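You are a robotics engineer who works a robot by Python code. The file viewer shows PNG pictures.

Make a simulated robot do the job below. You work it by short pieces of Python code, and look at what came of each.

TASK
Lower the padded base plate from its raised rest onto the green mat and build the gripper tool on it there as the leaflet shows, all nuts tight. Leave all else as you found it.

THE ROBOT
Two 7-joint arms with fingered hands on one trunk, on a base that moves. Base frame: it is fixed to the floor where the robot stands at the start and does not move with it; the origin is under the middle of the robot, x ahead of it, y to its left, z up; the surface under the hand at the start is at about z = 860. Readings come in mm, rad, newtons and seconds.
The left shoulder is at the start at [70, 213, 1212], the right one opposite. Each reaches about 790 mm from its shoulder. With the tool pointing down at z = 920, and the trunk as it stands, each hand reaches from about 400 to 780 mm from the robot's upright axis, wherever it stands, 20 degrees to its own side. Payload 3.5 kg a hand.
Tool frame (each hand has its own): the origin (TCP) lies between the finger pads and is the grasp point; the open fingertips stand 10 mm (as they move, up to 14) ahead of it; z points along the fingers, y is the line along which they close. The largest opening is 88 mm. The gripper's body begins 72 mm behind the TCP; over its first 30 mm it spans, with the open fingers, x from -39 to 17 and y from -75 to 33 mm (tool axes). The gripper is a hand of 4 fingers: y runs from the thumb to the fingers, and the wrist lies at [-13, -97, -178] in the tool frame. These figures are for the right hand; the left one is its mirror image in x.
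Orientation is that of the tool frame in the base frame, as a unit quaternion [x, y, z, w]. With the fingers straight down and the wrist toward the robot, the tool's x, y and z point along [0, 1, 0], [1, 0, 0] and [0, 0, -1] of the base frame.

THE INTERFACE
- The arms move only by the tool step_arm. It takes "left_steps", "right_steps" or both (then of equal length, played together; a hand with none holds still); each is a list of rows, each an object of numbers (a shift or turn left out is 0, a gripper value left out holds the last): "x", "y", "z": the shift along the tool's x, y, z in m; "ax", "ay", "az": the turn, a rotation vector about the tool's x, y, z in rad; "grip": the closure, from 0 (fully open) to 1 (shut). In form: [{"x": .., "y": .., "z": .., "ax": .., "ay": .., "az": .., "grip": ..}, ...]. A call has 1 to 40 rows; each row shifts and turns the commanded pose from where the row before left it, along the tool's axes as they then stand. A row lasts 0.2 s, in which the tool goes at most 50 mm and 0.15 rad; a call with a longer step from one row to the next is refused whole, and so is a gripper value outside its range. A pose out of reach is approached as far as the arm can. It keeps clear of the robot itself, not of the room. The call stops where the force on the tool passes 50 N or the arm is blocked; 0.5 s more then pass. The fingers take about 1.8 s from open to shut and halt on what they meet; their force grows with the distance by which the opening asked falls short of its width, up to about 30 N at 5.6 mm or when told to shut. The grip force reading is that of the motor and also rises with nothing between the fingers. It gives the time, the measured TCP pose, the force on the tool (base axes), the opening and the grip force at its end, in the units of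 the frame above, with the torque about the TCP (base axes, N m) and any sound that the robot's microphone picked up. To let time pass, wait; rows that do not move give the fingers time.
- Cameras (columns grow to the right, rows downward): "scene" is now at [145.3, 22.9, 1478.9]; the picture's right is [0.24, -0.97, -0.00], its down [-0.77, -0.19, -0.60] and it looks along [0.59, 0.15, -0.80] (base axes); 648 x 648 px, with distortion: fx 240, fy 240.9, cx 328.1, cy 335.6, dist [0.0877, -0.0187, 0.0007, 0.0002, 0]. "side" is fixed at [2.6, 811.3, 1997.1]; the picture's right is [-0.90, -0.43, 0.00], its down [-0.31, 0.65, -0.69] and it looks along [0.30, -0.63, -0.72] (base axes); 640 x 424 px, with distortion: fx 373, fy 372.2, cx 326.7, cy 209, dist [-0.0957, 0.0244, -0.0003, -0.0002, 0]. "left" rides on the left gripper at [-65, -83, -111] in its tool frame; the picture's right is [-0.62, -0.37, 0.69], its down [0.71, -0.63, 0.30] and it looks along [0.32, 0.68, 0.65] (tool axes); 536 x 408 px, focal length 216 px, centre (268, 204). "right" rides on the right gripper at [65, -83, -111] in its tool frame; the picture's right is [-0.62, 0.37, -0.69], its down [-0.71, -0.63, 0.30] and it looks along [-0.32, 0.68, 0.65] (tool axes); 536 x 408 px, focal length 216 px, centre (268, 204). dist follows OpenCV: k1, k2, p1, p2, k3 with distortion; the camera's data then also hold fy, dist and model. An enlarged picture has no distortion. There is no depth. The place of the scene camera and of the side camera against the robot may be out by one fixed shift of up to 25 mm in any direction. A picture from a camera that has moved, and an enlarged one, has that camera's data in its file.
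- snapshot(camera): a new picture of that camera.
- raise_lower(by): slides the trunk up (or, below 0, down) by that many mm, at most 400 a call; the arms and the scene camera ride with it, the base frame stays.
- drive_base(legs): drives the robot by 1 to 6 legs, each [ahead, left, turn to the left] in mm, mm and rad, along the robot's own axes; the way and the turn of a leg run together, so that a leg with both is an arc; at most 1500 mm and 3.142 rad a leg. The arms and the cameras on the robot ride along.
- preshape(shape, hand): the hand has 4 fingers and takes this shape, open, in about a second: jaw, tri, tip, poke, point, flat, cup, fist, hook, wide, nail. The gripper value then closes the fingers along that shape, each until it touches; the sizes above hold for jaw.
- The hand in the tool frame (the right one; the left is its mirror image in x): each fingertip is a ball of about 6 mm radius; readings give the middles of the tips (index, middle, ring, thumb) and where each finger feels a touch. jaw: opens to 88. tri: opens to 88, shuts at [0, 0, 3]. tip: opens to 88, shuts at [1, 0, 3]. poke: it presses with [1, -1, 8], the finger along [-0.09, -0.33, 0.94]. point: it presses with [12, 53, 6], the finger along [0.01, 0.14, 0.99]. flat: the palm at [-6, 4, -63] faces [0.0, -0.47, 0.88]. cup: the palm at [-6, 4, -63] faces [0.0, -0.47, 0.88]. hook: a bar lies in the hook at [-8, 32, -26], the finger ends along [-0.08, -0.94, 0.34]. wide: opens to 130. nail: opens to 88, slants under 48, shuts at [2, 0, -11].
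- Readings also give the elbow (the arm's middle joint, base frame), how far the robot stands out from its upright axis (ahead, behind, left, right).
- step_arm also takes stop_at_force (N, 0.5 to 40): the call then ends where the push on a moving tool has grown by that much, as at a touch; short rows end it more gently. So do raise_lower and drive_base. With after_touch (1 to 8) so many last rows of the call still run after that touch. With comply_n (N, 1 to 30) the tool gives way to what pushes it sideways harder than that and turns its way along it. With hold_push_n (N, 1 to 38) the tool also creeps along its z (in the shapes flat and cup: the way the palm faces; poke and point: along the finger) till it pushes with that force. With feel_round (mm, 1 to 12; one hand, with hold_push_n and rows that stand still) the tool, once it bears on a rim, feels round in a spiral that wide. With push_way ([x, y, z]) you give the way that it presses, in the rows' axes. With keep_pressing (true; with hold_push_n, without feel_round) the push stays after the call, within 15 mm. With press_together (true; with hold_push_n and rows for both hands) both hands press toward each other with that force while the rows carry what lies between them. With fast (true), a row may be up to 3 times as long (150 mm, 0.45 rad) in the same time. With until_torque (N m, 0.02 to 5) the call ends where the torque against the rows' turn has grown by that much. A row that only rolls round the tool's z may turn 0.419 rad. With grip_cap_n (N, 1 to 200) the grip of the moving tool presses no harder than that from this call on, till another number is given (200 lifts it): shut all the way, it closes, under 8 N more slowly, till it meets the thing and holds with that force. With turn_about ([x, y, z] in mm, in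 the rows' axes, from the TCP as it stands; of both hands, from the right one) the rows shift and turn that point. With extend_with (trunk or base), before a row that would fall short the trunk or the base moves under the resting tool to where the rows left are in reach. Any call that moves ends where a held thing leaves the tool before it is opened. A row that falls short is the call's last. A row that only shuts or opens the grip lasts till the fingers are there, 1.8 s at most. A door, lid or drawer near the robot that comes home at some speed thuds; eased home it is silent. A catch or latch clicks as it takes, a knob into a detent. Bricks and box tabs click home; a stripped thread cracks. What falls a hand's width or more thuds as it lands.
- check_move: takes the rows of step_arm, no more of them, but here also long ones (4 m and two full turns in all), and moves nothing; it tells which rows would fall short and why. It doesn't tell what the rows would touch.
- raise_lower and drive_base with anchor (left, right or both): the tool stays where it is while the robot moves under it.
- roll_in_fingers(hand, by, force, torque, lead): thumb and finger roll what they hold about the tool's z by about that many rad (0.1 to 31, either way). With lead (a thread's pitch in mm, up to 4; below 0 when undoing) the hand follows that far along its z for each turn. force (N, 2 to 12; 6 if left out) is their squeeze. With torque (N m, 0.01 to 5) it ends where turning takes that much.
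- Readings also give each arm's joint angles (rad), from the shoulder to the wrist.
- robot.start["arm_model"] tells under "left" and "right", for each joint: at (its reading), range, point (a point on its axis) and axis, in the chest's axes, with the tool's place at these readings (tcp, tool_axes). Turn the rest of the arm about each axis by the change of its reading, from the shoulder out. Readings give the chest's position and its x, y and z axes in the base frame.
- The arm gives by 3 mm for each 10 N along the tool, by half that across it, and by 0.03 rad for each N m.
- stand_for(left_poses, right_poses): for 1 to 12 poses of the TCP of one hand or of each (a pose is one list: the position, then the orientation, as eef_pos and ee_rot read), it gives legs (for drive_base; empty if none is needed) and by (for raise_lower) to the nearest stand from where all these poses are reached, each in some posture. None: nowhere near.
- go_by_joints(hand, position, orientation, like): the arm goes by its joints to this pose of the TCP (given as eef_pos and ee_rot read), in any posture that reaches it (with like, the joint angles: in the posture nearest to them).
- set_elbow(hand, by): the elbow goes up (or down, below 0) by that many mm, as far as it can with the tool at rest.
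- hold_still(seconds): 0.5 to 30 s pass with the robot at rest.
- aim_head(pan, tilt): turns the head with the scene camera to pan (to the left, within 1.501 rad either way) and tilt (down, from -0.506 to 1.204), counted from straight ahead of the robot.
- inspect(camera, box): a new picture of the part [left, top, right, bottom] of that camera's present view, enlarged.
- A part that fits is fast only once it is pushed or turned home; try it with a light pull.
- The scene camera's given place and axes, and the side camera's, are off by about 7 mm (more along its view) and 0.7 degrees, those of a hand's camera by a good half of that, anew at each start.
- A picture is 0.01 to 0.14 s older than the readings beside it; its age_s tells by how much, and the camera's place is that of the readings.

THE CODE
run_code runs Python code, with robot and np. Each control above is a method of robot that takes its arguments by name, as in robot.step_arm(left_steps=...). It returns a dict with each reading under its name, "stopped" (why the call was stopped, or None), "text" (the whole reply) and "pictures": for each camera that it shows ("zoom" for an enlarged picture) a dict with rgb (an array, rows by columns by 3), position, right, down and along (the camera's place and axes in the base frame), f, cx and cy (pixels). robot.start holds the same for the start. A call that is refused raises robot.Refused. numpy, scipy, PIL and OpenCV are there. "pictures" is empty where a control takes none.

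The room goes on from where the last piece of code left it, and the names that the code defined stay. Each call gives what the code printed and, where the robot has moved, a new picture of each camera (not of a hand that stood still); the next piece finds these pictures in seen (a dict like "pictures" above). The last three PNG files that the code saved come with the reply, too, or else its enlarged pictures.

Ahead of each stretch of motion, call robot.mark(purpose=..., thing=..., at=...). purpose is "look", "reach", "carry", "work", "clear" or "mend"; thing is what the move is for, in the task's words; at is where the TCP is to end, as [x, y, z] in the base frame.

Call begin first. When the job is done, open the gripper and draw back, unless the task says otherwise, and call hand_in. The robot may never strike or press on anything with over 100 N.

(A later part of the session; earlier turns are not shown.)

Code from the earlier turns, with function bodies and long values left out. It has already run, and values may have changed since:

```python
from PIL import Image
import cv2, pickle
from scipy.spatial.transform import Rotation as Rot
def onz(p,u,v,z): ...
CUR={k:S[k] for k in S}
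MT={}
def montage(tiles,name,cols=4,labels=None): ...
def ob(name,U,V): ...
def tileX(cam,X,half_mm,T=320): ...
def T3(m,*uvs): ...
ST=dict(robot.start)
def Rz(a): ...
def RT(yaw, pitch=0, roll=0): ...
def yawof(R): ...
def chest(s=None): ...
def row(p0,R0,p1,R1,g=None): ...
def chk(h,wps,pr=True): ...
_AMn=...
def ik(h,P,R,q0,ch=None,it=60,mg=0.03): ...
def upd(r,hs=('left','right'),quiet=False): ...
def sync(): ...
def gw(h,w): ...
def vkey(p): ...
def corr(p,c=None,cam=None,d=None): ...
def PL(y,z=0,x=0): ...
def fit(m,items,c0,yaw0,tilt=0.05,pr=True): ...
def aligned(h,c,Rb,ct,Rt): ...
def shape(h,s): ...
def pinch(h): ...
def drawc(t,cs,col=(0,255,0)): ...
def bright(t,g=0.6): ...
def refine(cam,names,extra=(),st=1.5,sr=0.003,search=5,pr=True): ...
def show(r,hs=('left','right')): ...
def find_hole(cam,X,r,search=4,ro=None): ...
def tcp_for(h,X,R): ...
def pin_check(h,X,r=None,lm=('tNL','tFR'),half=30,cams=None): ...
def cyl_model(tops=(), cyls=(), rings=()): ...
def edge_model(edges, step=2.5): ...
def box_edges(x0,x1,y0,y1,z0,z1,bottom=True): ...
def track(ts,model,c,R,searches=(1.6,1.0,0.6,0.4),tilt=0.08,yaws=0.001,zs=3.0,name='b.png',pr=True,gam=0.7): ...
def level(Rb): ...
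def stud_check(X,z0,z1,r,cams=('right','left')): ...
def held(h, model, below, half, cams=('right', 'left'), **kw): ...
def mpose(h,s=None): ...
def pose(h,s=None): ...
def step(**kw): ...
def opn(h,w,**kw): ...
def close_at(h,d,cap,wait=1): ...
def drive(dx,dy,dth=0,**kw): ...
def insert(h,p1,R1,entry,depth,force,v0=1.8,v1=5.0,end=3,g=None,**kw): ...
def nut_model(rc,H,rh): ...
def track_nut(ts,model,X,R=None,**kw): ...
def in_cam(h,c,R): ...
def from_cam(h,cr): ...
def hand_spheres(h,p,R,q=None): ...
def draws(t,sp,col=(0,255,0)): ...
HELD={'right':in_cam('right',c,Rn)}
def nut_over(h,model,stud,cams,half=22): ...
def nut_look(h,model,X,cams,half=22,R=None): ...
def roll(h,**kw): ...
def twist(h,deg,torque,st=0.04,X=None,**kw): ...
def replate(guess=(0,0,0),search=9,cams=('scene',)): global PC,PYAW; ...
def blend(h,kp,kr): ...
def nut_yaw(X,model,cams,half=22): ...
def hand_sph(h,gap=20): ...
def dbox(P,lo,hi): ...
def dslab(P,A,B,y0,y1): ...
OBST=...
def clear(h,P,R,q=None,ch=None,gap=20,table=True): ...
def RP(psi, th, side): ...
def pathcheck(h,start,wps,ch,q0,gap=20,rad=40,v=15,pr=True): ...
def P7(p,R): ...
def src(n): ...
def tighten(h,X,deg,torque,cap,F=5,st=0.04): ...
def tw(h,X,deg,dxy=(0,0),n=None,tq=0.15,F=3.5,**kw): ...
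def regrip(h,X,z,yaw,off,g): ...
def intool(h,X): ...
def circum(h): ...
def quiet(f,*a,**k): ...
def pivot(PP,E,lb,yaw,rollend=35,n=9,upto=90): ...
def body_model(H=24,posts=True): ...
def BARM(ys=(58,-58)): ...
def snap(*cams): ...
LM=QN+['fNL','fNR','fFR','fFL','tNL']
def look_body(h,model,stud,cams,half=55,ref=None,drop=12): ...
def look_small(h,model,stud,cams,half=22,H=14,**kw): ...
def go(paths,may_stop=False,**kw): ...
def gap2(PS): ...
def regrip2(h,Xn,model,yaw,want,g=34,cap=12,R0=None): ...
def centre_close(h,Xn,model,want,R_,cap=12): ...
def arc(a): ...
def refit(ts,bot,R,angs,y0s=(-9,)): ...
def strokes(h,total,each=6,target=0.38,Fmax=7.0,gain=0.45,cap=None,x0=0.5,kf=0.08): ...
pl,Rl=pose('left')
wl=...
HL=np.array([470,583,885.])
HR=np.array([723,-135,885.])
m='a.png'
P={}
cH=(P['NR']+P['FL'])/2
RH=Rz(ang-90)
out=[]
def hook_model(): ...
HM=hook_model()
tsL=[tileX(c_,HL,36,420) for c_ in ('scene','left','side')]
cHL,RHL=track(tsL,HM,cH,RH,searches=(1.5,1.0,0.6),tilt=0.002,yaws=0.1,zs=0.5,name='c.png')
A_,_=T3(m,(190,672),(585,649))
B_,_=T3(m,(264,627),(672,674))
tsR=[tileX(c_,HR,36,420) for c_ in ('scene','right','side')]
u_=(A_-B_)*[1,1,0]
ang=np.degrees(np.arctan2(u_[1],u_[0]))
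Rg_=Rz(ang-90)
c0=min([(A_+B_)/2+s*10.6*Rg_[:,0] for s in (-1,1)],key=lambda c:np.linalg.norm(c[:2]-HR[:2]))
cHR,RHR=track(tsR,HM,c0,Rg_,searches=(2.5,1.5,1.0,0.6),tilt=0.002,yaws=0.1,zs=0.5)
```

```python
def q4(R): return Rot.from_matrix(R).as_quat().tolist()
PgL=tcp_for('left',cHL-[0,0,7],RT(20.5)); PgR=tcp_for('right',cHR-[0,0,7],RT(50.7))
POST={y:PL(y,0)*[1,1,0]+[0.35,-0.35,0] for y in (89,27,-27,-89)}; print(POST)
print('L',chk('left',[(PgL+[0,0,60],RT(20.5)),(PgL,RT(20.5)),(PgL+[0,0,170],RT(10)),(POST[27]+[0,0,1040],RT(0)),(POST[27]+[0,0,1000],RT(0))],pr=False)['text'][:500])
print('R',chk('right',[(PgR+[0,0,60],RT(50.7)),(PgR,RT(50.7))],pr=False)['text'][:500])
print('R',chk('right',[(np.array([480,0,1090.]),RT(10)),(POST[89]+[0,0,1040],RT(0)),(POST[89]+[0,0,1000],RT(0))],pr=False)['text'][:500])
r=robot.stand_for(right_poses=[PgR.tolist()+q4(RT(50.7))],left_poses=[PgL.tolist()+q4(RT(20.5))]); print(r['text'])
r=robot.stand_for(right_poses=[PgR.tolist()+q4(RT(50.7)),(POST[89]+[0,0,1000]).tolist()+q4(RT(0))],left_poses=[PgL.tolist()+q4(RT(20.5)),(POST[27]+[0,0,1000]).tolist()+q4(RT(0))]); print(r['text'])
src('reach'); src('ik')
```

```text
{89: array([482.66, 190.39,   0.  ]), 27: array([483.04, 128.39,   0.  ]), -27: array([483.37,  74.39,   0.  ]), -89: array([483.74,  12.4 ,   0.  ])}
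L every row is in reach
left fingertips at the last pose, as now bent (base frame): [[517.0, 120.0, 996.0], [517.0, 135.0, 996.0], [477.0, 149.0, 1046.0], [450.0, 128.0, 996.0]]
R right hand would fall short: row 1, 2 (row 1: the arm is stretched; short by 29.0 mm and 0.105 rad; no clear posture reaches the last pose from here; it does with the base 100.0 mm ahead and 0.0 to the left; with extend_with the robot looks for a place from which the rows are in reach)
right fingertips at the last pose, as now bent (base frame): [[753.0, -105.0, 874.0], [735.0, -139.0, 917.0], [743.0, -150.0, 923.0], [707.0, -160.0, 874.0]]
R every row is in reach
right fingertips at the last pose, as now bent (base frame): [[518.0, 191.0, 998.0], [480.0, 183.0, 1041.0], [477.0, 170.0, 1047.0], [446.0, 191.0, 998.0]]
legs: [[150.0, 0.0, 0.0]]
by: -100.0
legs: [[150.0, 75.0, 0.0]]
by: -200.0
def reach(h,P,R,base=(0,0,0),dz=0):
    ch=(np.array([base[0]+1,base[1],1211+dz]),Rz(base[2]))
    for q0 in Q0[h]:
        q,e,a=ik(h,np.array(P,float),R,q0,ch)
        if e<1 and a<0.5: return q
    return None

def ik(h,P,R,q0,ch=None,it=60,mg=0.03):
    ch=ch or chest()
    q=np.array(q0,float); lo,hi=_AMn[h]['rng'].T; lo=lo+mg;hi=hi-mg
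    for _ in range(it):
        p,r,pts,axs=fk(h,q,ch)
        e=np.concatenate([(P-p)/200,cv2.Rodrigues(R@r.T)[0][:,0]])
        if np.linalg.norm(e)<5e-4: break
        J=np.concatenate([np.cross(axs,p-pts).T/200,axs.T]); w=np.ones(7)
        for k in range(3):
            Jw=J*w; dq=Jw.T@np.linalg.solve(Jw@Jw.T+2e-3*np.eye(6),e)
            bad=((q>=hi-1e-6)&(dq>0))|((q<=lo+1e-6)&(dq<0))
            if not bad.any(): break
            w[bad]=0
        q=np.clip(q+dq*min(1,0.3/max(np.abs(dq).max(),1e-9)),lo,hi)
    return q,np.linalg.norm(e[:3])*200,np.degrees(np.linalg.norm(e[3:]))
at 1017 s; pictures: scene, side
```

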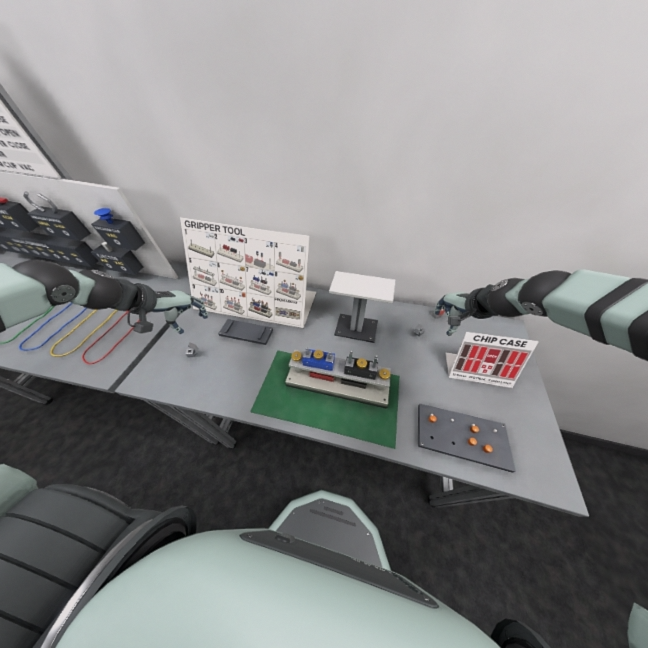

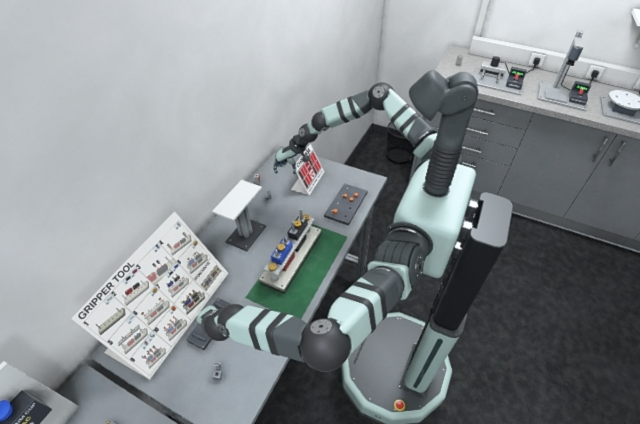

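```python
print(_AMn['right']['rng'].round(2).tolist())
ch0=chest(ST)
for bx in (0,50,70,90,110):
    ch=(ch0[0]+[bx,0,0],ch0[1]); o=[]
    for h,P_,R_ in (('right',PgR,RT(50.7)),('right',PgR+[0,0,90],RT(50.7)),('left',PgL,RT(20.5)),('left',POST[27]+[0,0,1000],RT(0)),('right',POST[89]+[0,0,1000],RT(0)),('right',POST[89]+[0,0,1060],RT(0))):
        q,e_,a_=ik(h,P_,R_,np.array(ST[h+'_joint angles']),ch); o.append('%s e%.0f %s'%(h[0],e_,np.round(q,1).tolist()))
    print(bx); print('\n'.join(o))
```

```text
[[-1.15, 2.97], [-0.4, 2.57], [-2.57, 2.57], [0.03, 2.51], [-1.47, 1.47], [-2.01, 2.01], [-3.0, 3.0]]
0
r e48 [1.4, 0.2, 0.7, 0.4, 0.0, -0.7, -1.3]
r e26 [1.5, 0.2, 0.6, 0.4, 0.0, -0.8, -1.2]
l e0 [1.9, 1.2, 0.3, 1.4, 0.1, 0.2, -0.9]
l e0 [2.1, 0.2, 0.8, 2.1, 0.8, 0.4, 0.2]
r e0 [1.7, -0.4, 1.3, 1.2, 1.3, 0.4, 0.0]
r e0 [1.9, -0.4, 1.3, 1.3, 1.3, 0.2, 0.1]
50
r e6 [1.3, 0.2, 0.7, 0.3, 0.0, -0.8, -1.3]
r e0 [1.6, 0.3, 0.7, 0.7, 0.1, -0.7, -1.3]
l e0 [2.9, 1.6, -0.3, 1.6, 0.4, 0.3, -1.3]
l e0 [2.2, 0.1, 0.7, 2.3, 0.9, 0.5, 0.4]
r e2 [1.7, -0.4, 1.3, 1.4, 1.4, 0.4, 0.3]
r e1 [1.9, -0.4, 1.4, 1.5, 1.4, 0.2, 0.3]
70
r e0 [1.4, 0.3, 0.7, 0.6, -0.0, -0.6, -1.3]
r e0 [1.7, 0.4, 0.6, 0.9, 0.1, -0.6, -1.3]
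l e0 [2.9, 1.5, -0.5, 1.7, 0.2, 0.3, -1.2]
l e0 [2.2, 0.0, 0.7, 2.3, 0.9, 0.5, 0.5]
r e4 [1.8, -0.4, 1.3, 1.5, 1.4, 0.4, 0.4]
r e2 [2.0, -0.4, 1.4, 1.6, 1.4, 0.2, 0.4]
90
r e0 [1.5, 0.3, 0.6, 0.8, -0.0, -0.5, -1.3]
r e0 [1.8, 0.4, 0.6, 1.1, 0.1, -0.5, -1.3]
l e0 [2.9, 1.4, -0.7, 1.7, 0.1, 0.3, -1.2]
l e0 [2.3, -0.0, 0.7, 2.4, 0.9, 0.5, 0.6]
r e6 [1.8, -0.4, 1.3, 1.6, 1.4, 0.4, 0.4]
r e4 [2.0, -0.4, 1.4, 1.7, 1.4, 0.2, 0.5]
110
r e0 [1.6, 0.4, 0.6, 1.0, -0.0, -0.4, -1.3]
r e0 [1.8, 0.5, 0.6, 1.2, 0.1, -0.4, -1.3]
l e0 [2.9, 1.4, -0.8, 1.8, -0.0, 0.3, -1.1]
l e0 [2.2, -0.0, 0.8, 2.5, 1.0, 0.6, 0.8]
r e9 [1.8, -0.4, 1.3, 1.7, 1.4, 0.4, 0.5]
r e7 [2.0, -0.4, 1.4, 1.7, 1.4, 0.2, 0.5]
at 1017 s; pictures: none, as the robot has not moved
```

```python
def hook_model(a=10.8,w=7.5,h=4.7,H=19.5):
    E=box_edges(-a,a,-a,a,-H,0)
    E+=[((sx*h,-h,0),(sx*h,h,0),[(0,0,1)]) for sx in (-1,1)]+[((-h,sy*h,0),(h,sy*h,0),[(0,0,1)]) for sy in (-1,1)]
    prof=[(24.7,1.0),(23.9,19.0),(13.4,34.6)]
    for (y0,z0),(y1,z1) in zip(prof,prof[1:]):
        n=np.array([0,z1-z0,y0-y1]);n=n/np.linalg.norm(n)
        for sx in (-1,1): E.append(((sx*w,y0,z0),(sx*w,y1,z1),[n,(sx,0,0)]))
    return edge_model(E,step=2.0)
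HM=hook_model()
wantH=np.array([0.2,-0.5,-4.3])
Rg=RT(20.5); Pg=cHL-Rg@wantH
robot.mark(purpose='reach',thing='left hook finger',at=Pg.tolist())
go({'left':[(Pg+[0,-5,75],RT(15),gw('left',44),30),(Pg+[0,0,5],Rg,gw('left',38),0)]},v=26,w=0.11)
snap('left','scene','side')
ts=[tileX(c_,cHL+[0,0,3],34,420) for c_ in ('left','scene','side')]
c_,R_=track(ts[:1],HM,cHL,RHL,searches=(3,2,1.0,0.6),tilt=0.002,yaws=0.05,zs=1.0)
e=intool('left',c_); print(e,ST['left_fingertips'])
montage([bright(t,0.7) for t in ts],'a.png',cols=3)
```

```text
t=1019.7 stopped=None
 left p=[472.2 581.1 879.2] yaw=20.36 zax=[0.0005, -0.0028] F=[0.0, -0.2, 0.3] M=[0.02, 0.03, -0.01] w=38.5 gf=0.1
track c [467.0, 581.59, 879.92] axis [0.0437, -0.0002] yaw -159.11 inl 86 / 106 med 0.12
[ 0.22 -1.82  0.3 ] [[-8.1, 25.1, 2.8], [6.7, 25.8, 3.1], [21.0, -6.4, -47.4], [-0.4, -26.1, 2.8]]
at 1020 s; pictures: scene, left, side, b.png, a.png
```

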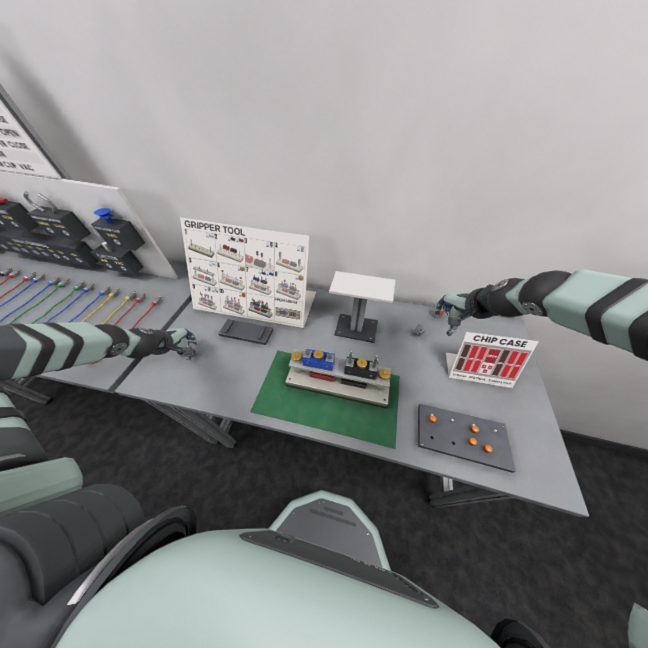

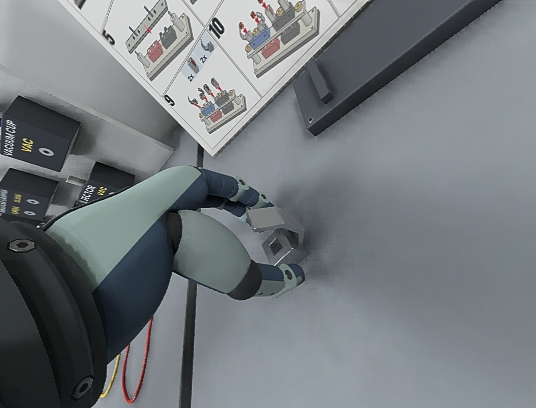

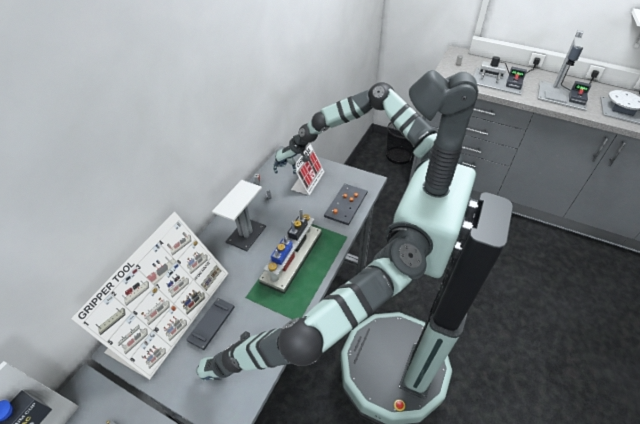

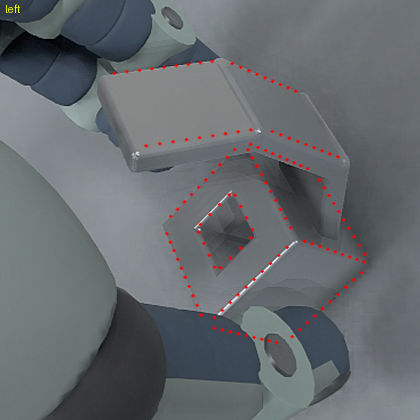

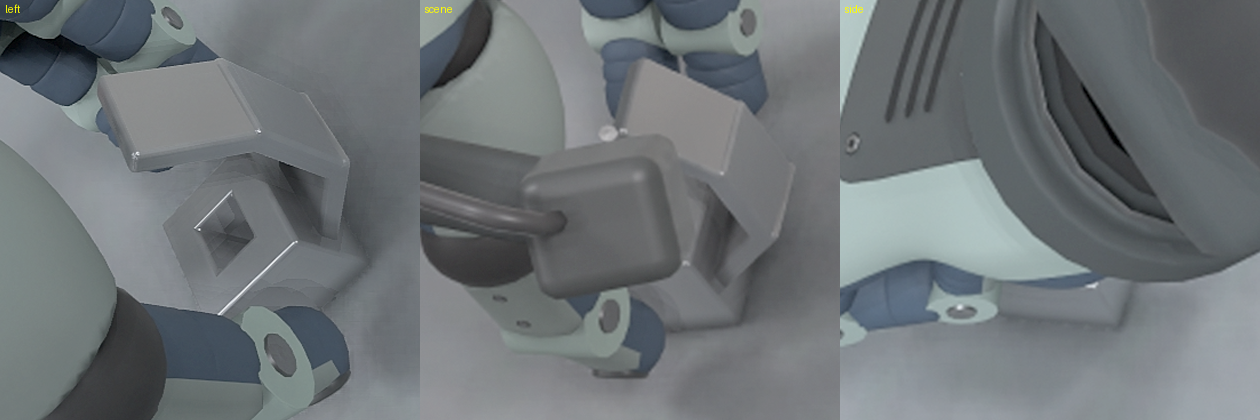

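```python
def socket_model(a=10.8,h=4.7,H=19.5):
    E=box_edges(-a,a,-a,a,-H,0)
    E+=[((sx*h,-h,0),(sx*h,h,0),[(0,0,1)]) for sx in (-1,1)]+[((-h,sy*h,0),(h,sy*h,0),[(0,0,1)]) for sy in (-1,1)]
    return edge_model(E,step=2.0)
m='a.png'
items=[((10.8,10.8,0),(297,241)),((10.8,10.8,-19.5),(364,261)),((-10.8,-10.8,0),(163,226)),((-4.7,4.7,0),(232,191)),((-4.7,-4.7,0),(195,229)),((4.7,-4.7,0),(217,275)),((4.7,4.7,0),(254,235))]
cS,RS=fit(m,items,c_,-159.4,tilt=0.0005)
print(intool('left',cS))
def onplane(uv,x):
    t,u,v=ob(m,*uv); q=corr(t); X=onz(q,u,v,800.); o=RS.T@(q['position']-cS); d=RS.T@(X-q['position']); return (o+d*(x-o[0])/d[0]).round(1)
for w in (7.0,7.3,7.6):
    print(w,[onplane(uv,w).tolist() for uv in ((347,162),(259,131),(135,155),(133,170))],[onplane(uv,-w).tolist() for uv in ((307,93),(222,59),(101,77))])
```

```text
fit c [467.97, 583.79, 877.53] d [0.97, 2.2, -2.39] tilt [0.0, -0.0] yaw -159.29 res [0.3 0.5 0.1 0.4 0.2 0.4 0.1]
[ 1.95 -0.14  2.69]
7.0 [[7.0, 25.0, -0.4], [7.0, 24.5, 19.9], [7.0, 14.2, 35.1], [7.0, 11.8, 33.5]] [[-7.0, 26.4, 0.9], [-7.0, 25.7, 20.7], [-7.0, 15.4, 36.5]]
7.3 [[7.3, 25.2, 0.0], [7.3, 24.7, 20.3], [7.3, 14.4, 35.4], [7.3, 12.0, 33.8]] [[-7.3, 26.3, 0.5], [-7.3, 25.6, 20.4], [-7.3, 15.2, 36.2]]
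7.6 [[7.6, 25.4, 0.5], [7.6, 24.8, 20.7], [7.6, 14.7, 35.7], [7.6, 12.2, 34.1]] [[-7.6, 26.2, 0.1], [-7.6, 25.4, 20.1], [-7.6, 15.1, 36.0]]
at 1020 s; pictures: none, as the robot has not moved
```

```python
def hook_model(a=10.5,w=7.6,h=4.6,H=19.3):
    E=box_edges(-a,a,-a,a,-H,0)
    E+=[((sx*h,-h,0),(sx*h,h,0),[(0,0,1)]) for sx in (-1,1)]+[((-h,sy*h,0),(h,sy*h,0),[(0,0,1)]) for sy in (-1,1)]
    prof=[(24.9,0.7),(24.4,20.0),(14.5,34.9)]
    for (y0,z0),(y1,z1) in zip(prof,prof[1:]):
        n=np.array([0,z1-z0,y0-y1]);n=n/np.linalg.norm(n)
        for sx in (-1,1): E.append(((sx*w,y0,z0),(sx*w,y1,z1),[n,(sx,0,0)]))
    E.append(((-w,24.4,20.0),(w,24.4,20.0),[(0,1,0.3)]))
    return edge_model(E,step=2.0)
HM=hook_model()
c_,R_=track(ts[:1],HM,c_,level(RS),searches=(2,1.0,0.6),tilt=0.0005,yaws=0.05,zs=1.0,name='c.png')
e=intool('left',c_); print(e)
p,R=pose('left'); d=R@(e-wantH)
assert np.linalg.norm(d)<7
upd(step(left_steps=[row(p,R,p+d,R),{'x':0},{'grip':1.0},{'x':0},{'x':0}],grip_cap_n=12),('left',))
snap('left')
c_,R_=track([tileX('left',c_+[0,0,3],34,420)],HM,c_,R_,searches=(3,2,1.0,0.6),tilt=0.02,yaws=0.05,zs=1.0)
e=intool('left',c_); print(e,ST['left_fingertips']); HELD['left']=in_cam('left',c_,R_)
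```

```text
track c [467.2, 581.55, 879.65] axis [-0.0, -0.0001] yaw -160.36 inl 95 / 117 med 0.12
[ 0.11 -1.65  0.56]
t=1022.1 stopped=None
 left p=[470.7 580.8 875.8] yaw=20.36 zax=[0.0005, -0.0028] F=[0.6, 1.0, -0.5] M=[0.0, 0.01, 0.03] w=17.0 gf=12.4
  [left_mean force] [-0.16, -0.03, 0.16]
  [left_touch] [[-7.4, 9.3, 3.3], [6.4, 9.5, 2.6], None, [-0.7, -12.1, 1.9]]
track c [467.7, 581.45, 881.36] axis [0.0096, -0.0057] yaw -160.03 inl 88 / 107 med 0.10
[-0.05 -0.98 -6.09] [[-7.4, 13.9, 3.6], [6.7, 14.6, 3.0], [21.1, -5.8, -52.5], [-0.5, -15.7, 2.2]]
at 1022 s; pictures: scene, left, side, c.png, b.png
```

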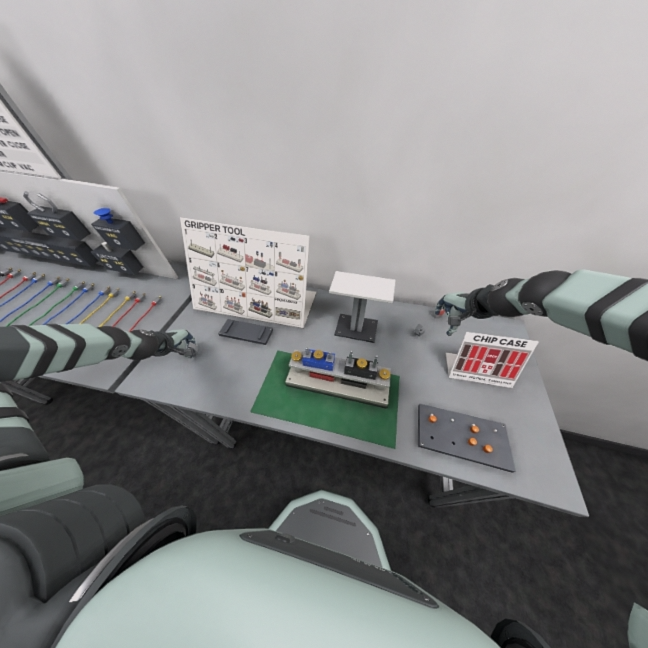

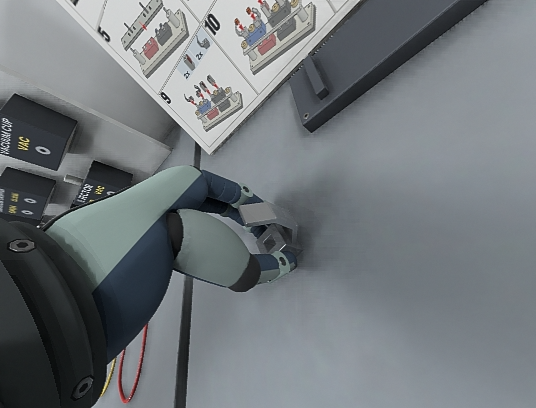

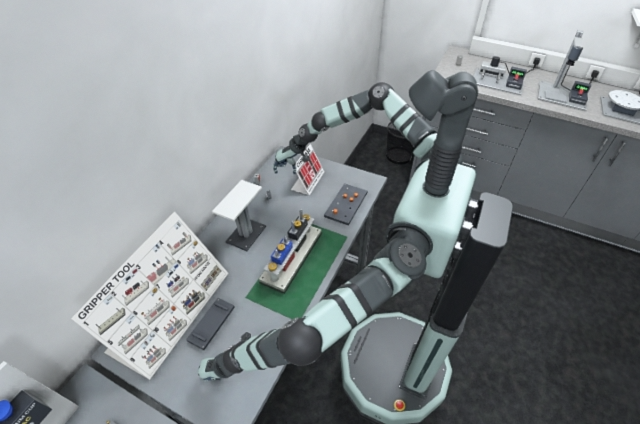

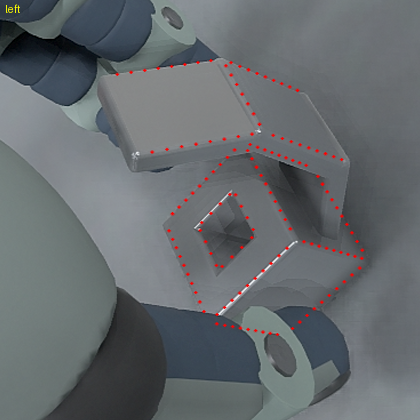

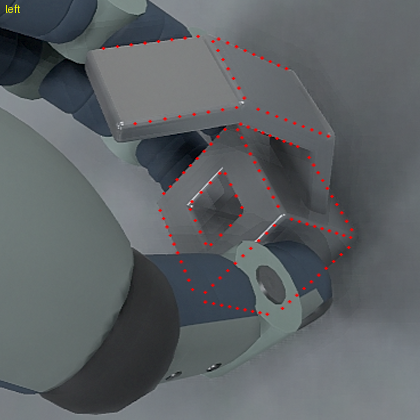

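```python
snap('scene','side'); refine('scene',LM+['tFR']); refine('side',LM+['tFR'],st=3)
def post_model(H):
    em=edge_model(box_edges(-3.9,3.9,-3.9,3.9,6,H,bottom=False),step=2.0); cm=cyl_model(cyls=[(H+0.8,H+6.5,3.0)],tops=[(H+8.2,2.1)])
    def f(c,R,q):
        P,T=em(c,R,q);P2,T2=cm(c,R,q); return np.vstack([P,P2]),np.vstack([T,T2])
    return f
PM={89:post_model(24.3),27:post_model(24.3),-27:post_model(48.2),-89:post_model(48.2)}
PO={}; out=[]
for y in (89,27,-27,-89):
    X=POST[y]+[0,0,979.8]; H=24.3 if y>0 else 48.2
    tt=[tileX(c,X+[0,0,H/2+6],H*0.45+12,320) for c in ('scene','side')]
    PO[y]=track(tt,PM[y],X,Rz(0.4),searches=(1.5,1.0,0.5),tilt=0.0005,yaws=0.02,zs=0.1,name='d.png'); out+=MT['d.png'][0]
montage(out,'a.png',cols=4)
```

```text
refine scene [0.0, 0.3, -0.1] [-0.02, 0.0, -0.0] n 8 max 0.17
refine side [2.4, 3.5, 0.7] [-0.1, 0.1, -0.08] n 7 max 0.25
track c [482.25, 190.32, 980.27] axis [-0.0166, -0.0001] yaw 1.39 inl 141 / 154 med 0.11
track c [483.19, 128.42, 980.24] axis [-0.0001, -0.0001] yaw 2.22 inl 151 / 163 med 0.09
track c [482.44, 74.45, 980.28] axis [-0.0001, 0.0] yaw 1.11 inl 198 / 215 med 0.11
track c [483.71, 12.67, 980.63] axis [-0.0001, -0.0003] yaw 2.07 inl 205 / 219 med 0.10
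at 1022 s; pictures: d.png, a.png
```

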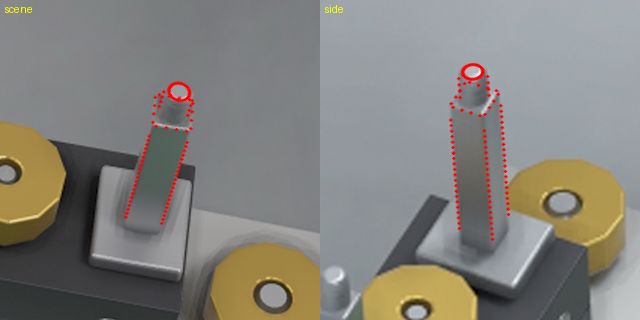

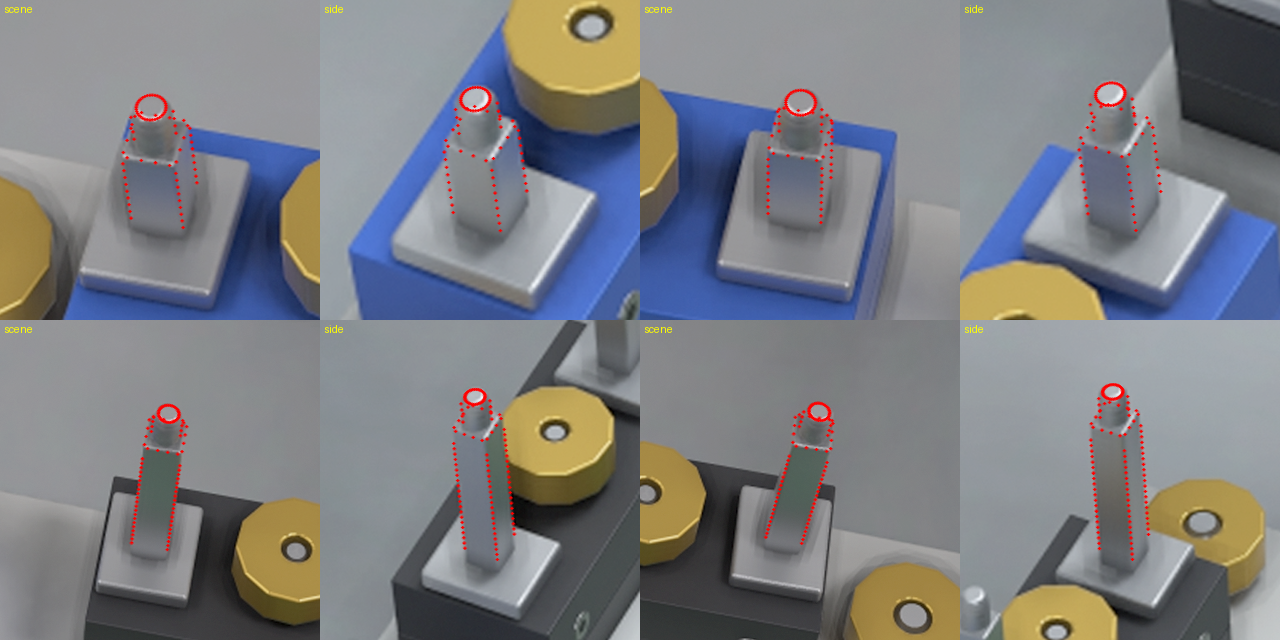

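```python
PXY={89:np.array([481.9,190.3]),27:np.array([483.19,128.42]),-27:np.array([482.44,74.45]),-89:np.array([483.71,12.67])}
TIP={y:np.append(PXY[y],1012.8 if y>0 else 1036.8) for y in PXY}; GY=1.3
p,R=pose('left'); Rrel=R.T@level(R_); e[2]=-5.2
Rt=Rz(GY+180)@Rrel.T; Rt=RT(yawof(Rt)); Pt=TIP[27]+[0,0,19.3+3]-Rt@e; print(Pt,yawof(Rt))
wp=[(p+[0,0,70],R,None,35),(np.array([460,400,1065.]),RT(10),None,70),(Pt+[0,30,32],Rt,None,25),(Pt,Rt,None,0)]
pathcheck('left',(p,R),wp,chest(ST),np.array(ST['left_joint angles']),gap=15)
robot.mark(purpose='carry',thing='hook finger onto the blue body\'s right post',at=(Pt-[0,0,31]).tolist())
go({'left':wp},v=32,w=0.11)
def look_fin(h,model,y,cams,H,half=34,up=0,ref=True,**kw):
    snap(*cams)
    if ref:
        for c in cams: refine(c,LM,st=3 if c=='side' else 1.5)
    c,Rb=from_cam(h,HELD[h]); print('from hand',c.round(2))
    ts=[tileX(c_,c+[0,0,up],half,420) for c_ in cams]
    c,Rb=track(ts,model,c,Rb,searches=(2.5,1.6,1.0,0.6,0.4),**dict(dict(tilt=0.04,yaws=0.05,zs=3),**kw))
    bot=c-H*Rb[:,2]; print('bottom',bot.round(2),'off',(bot-TIP[y]).round(2))
    HELD[h]=in_cam(h,c,Rb)
    return c,Rb,ts
cF,RF,ts=look_fin('left',HM,27,('left','side','scene'),19.3)
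```

```text
[ 484.17  128.5  1029.9 ] 1.7623833293001765
left ikerr 0.1 [2.23, 0.18, 0.77, 2.08, 0.86, 0.35, 0.23] {'table': (23, 11, [471.0, 581.0, 878.0]), 'tool': (11, 14, [484.0, 129.0, 1030.0])}
t=1027.5 stopped=None
 left p=[ 484.3  127.3 1028.3] yaw=1.62 zax=[0.0014, 0.0014] F=[0.8, 0.7, -1.3] M=[-0.02, -0.03, 0.02] w=15.4 gf=12.4
  [left_touch] [[-7.7, 9.9, 3.3], [7.0, 10.1, 3.5], None, [0.4, -11.7, 3.3]]
refine left [1.0, -0.5, 0.9] [-0.08, 0.03, -0.15] n 5 max 0.09
refine side [1.5, 2.1, 0.7] [-0.04, 0.06, -0.06] n 6 max 0.28
refine scene [0.3, -0.2, -0.1] [0.02, 0.02, 0.02] n 7 max 0.17
from hand [ 482.56  129.4  1034.46]
track c [483.34, 129.79, 1032.87] axis [-0.0042, -0.0412] yaw -178.65 inl 234 / 275 med 0.15
bottom [ 483.42  130.59 1013.59] off [0.23 2.17 0.79]
at 1027 s; pictures: scene, left, side, b.png
```

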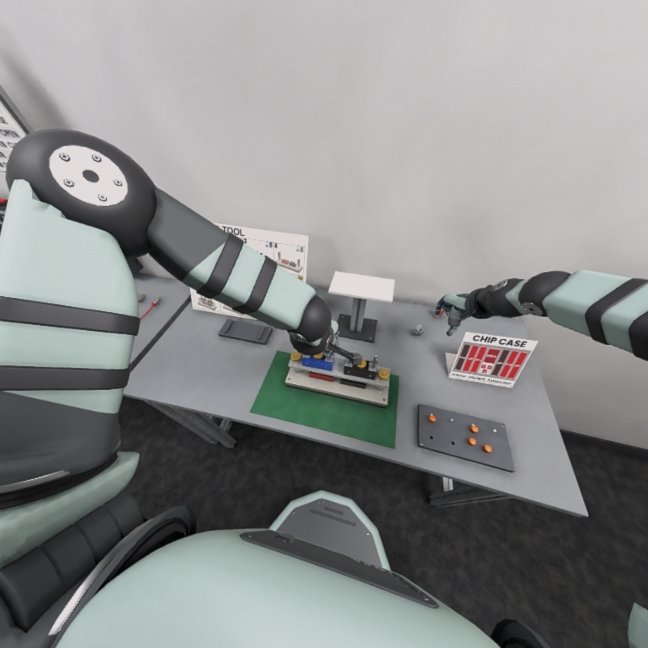

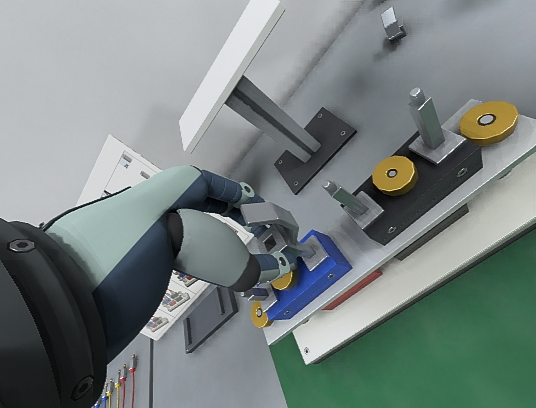

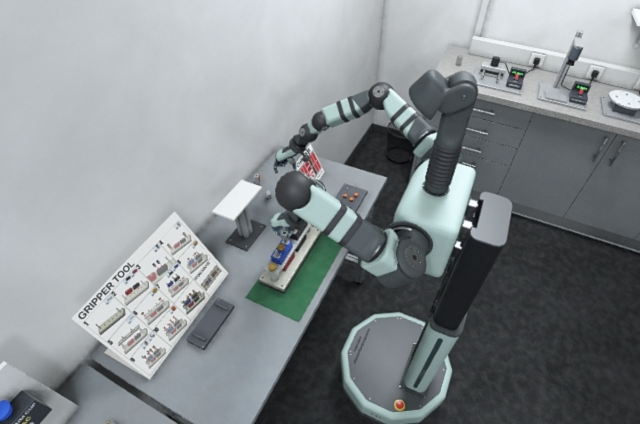

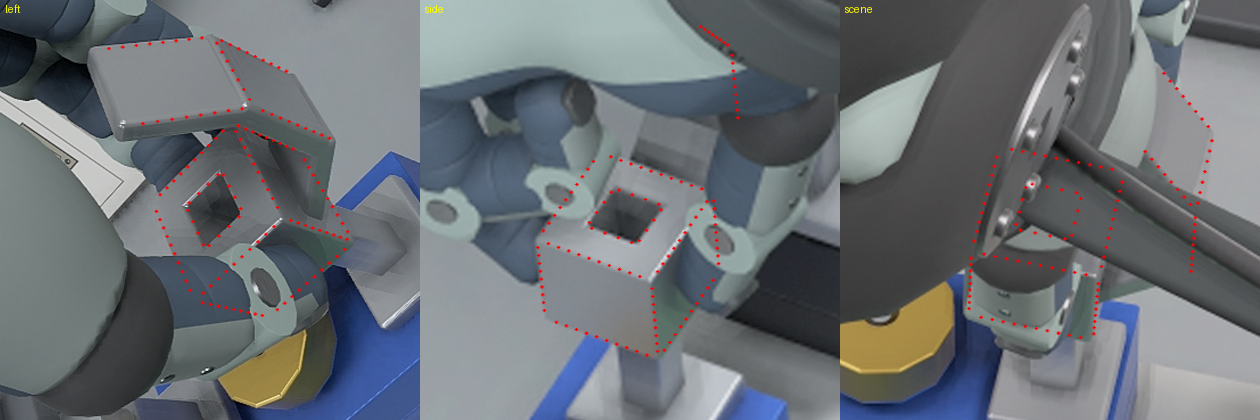

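```python
def put(h,c,Rb,H,y,Rt,depth_to,force=3.5,entry=14,lift=1.5):
    bot=c-H*Rb[:,2]; tz=max(bot[2],TIP[y][2]+lift)
    p1,R1=aligned(h,bot,Rb,np.append(PXY[y],tz),Rt); print('shift',(p1-pose(h)[0]).round(2))
    r=insert(h,p1,R1,entry=entry,depth=tz-depth_to+2.5,force=force,v0=1.6,v1=4.0,end=3); print('heard',r.get('heard')); return r
r=put('left',cF,RF,19.3,27,Rz(GY+180),985.3)
cF2,RF2,ts=look_fin('left',HM,27,('left','side','scene'),19.3)
```

```text
shift [-0.16 -1.53  0.81]
t=1031.9 stopped=stopped in row 18 (left hand): the force on the tool changed by as much as was asked; the commanded pose now lies on the row's line, as far along as the tool got
 left p=[484.3 126.6 999.9] yaw=1.62 zax=[-0.0009, -0.0382] F=[0.1, -1.0, 0.9] M=[0.02, 0.01, 0.0] w=13.2 gf=11.4
  [left_touch] [[-7.6, 10.5, 2.4], [5.4, 10.0, 3.7], None, [-0.1, -12.4, 1.9]]
went down 30.0 of 31.5
heard None
refine left [0.1, -0.4, 0.6] [-0.04, 0.03, -0.1] n 5 max 0.13
refine side [1.8, 1.9, 2.0] [-0.0, 0.08, -0.08] n 5 max 0.23
refine scene [0.1, 0.1, -0.2] [-0.01, 0.01, 0.01] n 7 max 0.18
from hand [ 483.65  128.96 1004.36]
track c [483.61, 128.33, 1004.52] axis [-0.0181, -0.0067] yaw -178.78 inl 215 / 262 med 0.15
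bottom [483.96 128.45 985.22] off [  0.77   0.03 -27.58]
at 1032 s; pictures: scene, left, side, b.png
```

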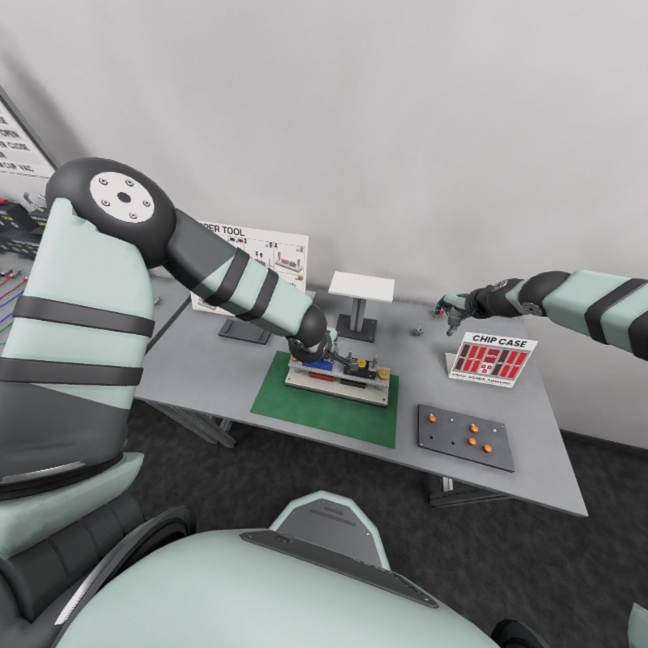

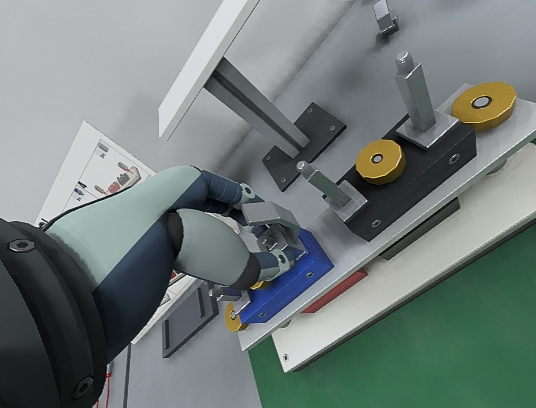

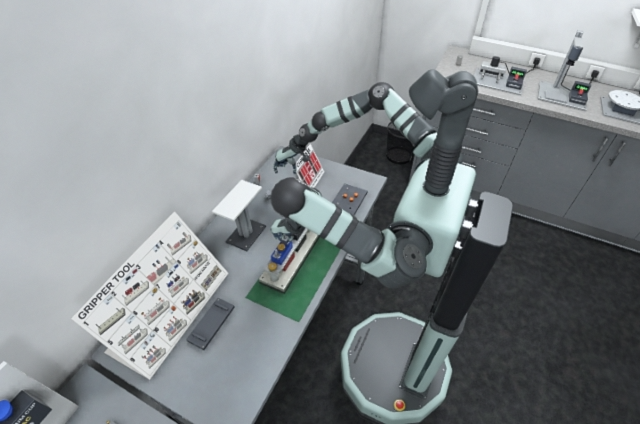

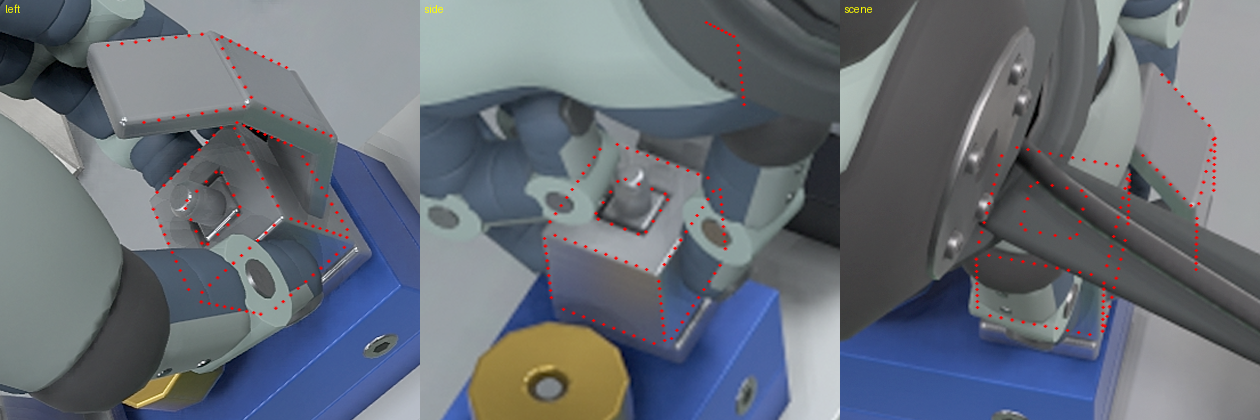

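```python
def press(h,force=7,d=4.0):
    p,R=pose(h); rows=[row(p,R,p-[0,0,1.0],R)]*int(d)
    r=upd(step(**{h+'_steps':rows},stop_at_force=force),(h,)); print('heard',r.get('heard'),'dz',round(mpose(h)[0][2]-p[2],1)); return r
robot.mark(purpose='work',thing='press the hook finger home',at=pose('left')[0].tolist())
r=press('left',7,5)
robot.mark(purpose='clear',thing='hook finger',at=[470,250,1090])
opn('left',38); blend('left',1,0.5)
shape('right','tri')
snap('side','left')
montage([bright(tileX(c,TIP[27]-[0,0,12],34,420),0.7) for c in ('left','side')],'a.png',cols=2)
```

```text
t=1033.5 stopped=stopped in row 5 (left hand): the force on the tool changed by as much as was asked; the commanded pose now lies on the row's line, as far along as the tool got
 left p=[484.6 126.5 999.6] yaw=1.70 zax=[0.002, -0.0382] F=[-0.1, -0.1, 1.4] M=[0.03, 0.01, 0.02] w=13.2 gf=11.6
  [left_touch] [[-8.4, 10.2, 3.1], [6.5, 10.3, 3.2], None, [-0.4, -11.8, 2.2]]
heard None dz -0.3
t=1036.0 stopped=None
 right p=[ 640.1 -150.4 1027.3] yaw=21.86 zax=[-0.0005, 0.0028] F=[0.5, -0.2, 0.0] M=[0.03, 0.03, 0.0] w=81.8 gf=0.1
[[7.1, 48.9, 2.3], [-8.0, 45.8, 3.9], [-21.9, -6.6, -45.5], [0.2, -49.7, 1.2]]
at 1036 s; pictures: scene, right, left, side, a.png
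```

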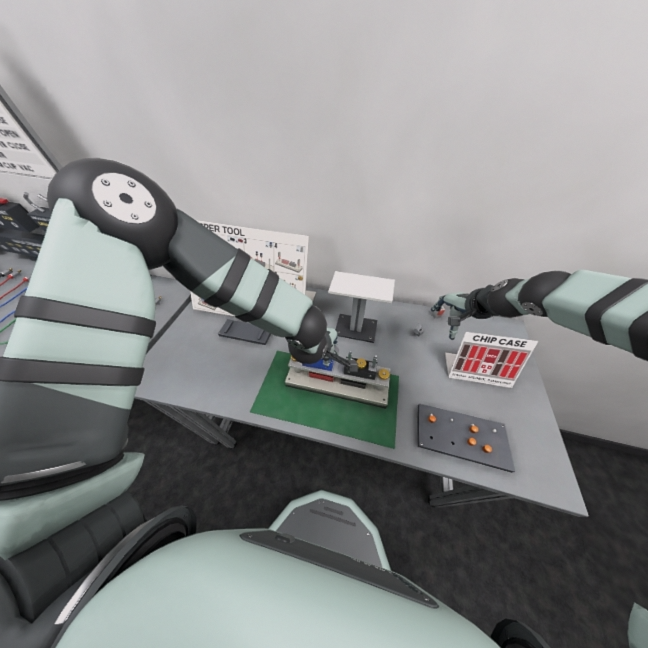

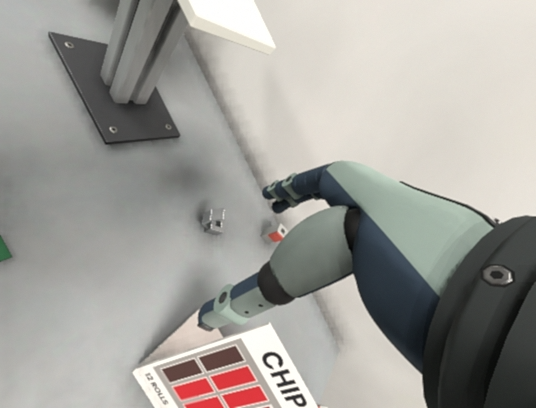

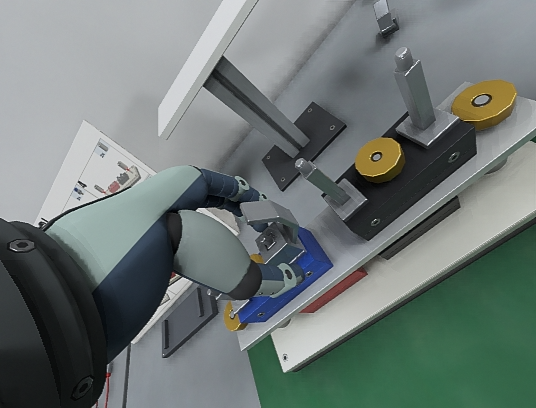

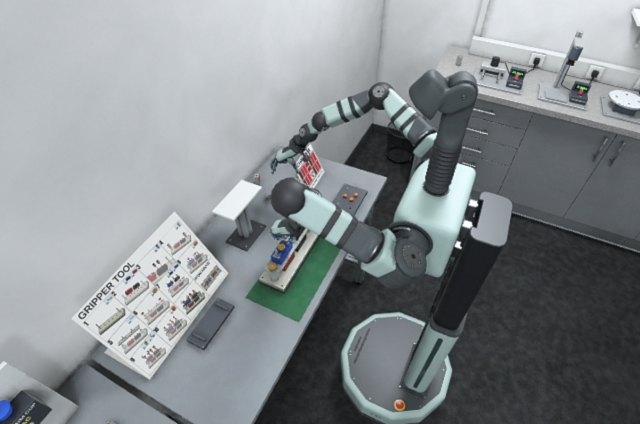

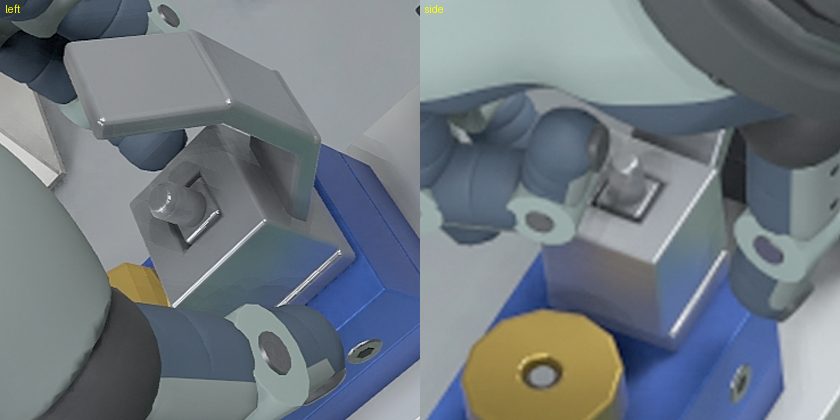

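```python
sync(); refine('right',LM); refine('scene',LM+['tFR'])
PA=np.array([832,-197,885.]); PB=np.array([722,-441,885.])
montage([bright(tileX(c_,X,40,400),0.7) for X in (PA,PB) for c_ in ('scene','right','side')],'a.png',cols=3)
```

```text
refine right [-1.7, -0.7, 0.4] [-0.12, 0.0, 0.01] n 3 max 0.11
refine scene [0.0, 0.2, -0.1] [-0.01, 0.01, 0.01] n 8 max 0.13
at 1036 s; pictures: a.png
```

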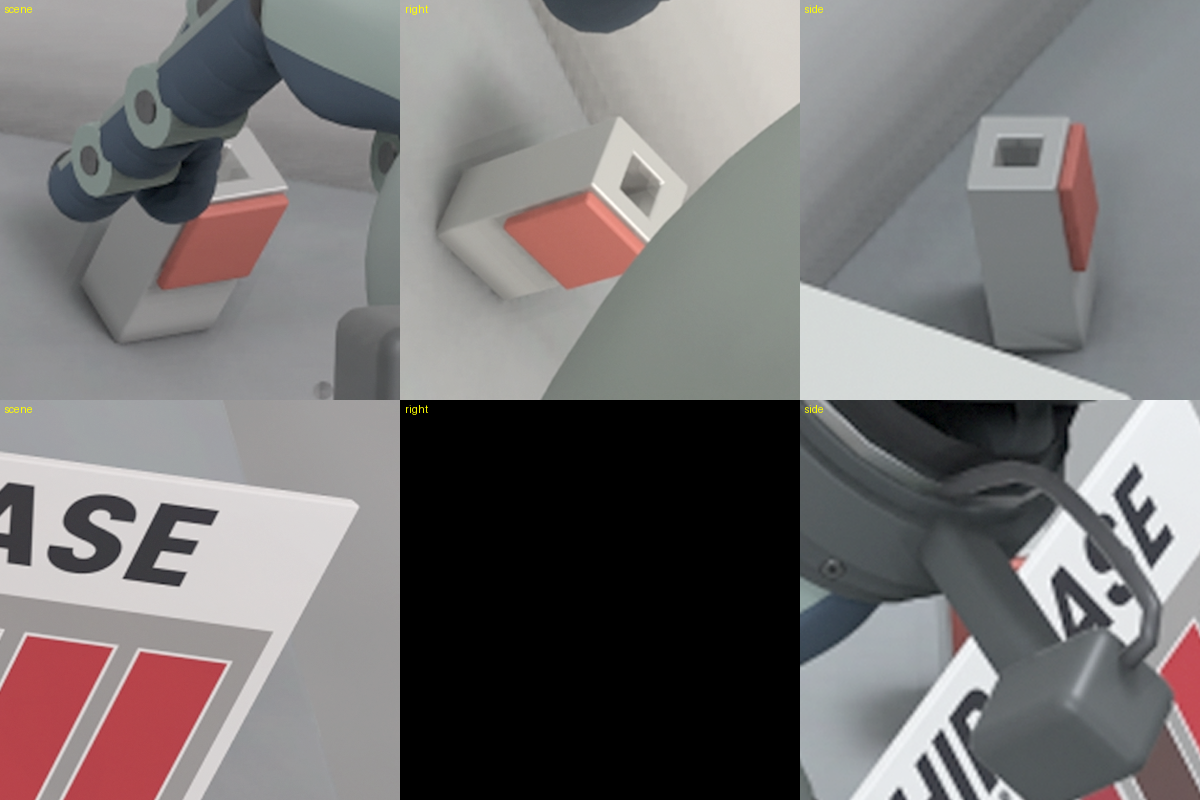

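```python
import inspect as _i
sync()
for c in ('scene','side'):
    Image.fromarray(CUR[c]['rgb']).resize((CUR[c]['rgb'].shape[1]*2,CUR[c]['rgb'].shape[0]*2),Image.LANCZOS).save(c+'.png')
Image.fromarray(CUR['right']['rgb']).resize((1072,816),Image.LANCZOS).save('right.png')
print(ST['head pan, tilt'], ST['robot x, y, heading'], ST['stands out'])
print(OBST.keys()); print(OBST)
```

```text
[0.243, 0.92] [1.5, 40.2, -0.004] [702.0, 265.0, 320.0, 418.0]
dict_keys(['resttop', 'post', 'foot', 'leaflet', 'wall', 'chip', 'chipfoot', 'tool', 'plate'])
{'resttop': <function <lambda> at 0x7f9a8228e480>, 'post': <function <lambda> at 0x7f9a8228ea20>, 'foot': <function <lambda> at 0x7f9a8228e200>, 'leaflet': <function <lambda> at 0x7f9a8228c900>, 'wall': <function <lambda> at 0x7f9a8228e340>, 'chip': <function <lambda> at 0x7f9a8228c9a0>, 'chipfoot': <function <lambda> at 0x7f9a8228ca40>, 'tool': <function <lambda> at 0x7f9a82930e00>, 'plate': <function <lambda> at 0x7f9a8228c540>}
at 1036 s; pictures: scene.png, side.png, right.png
```

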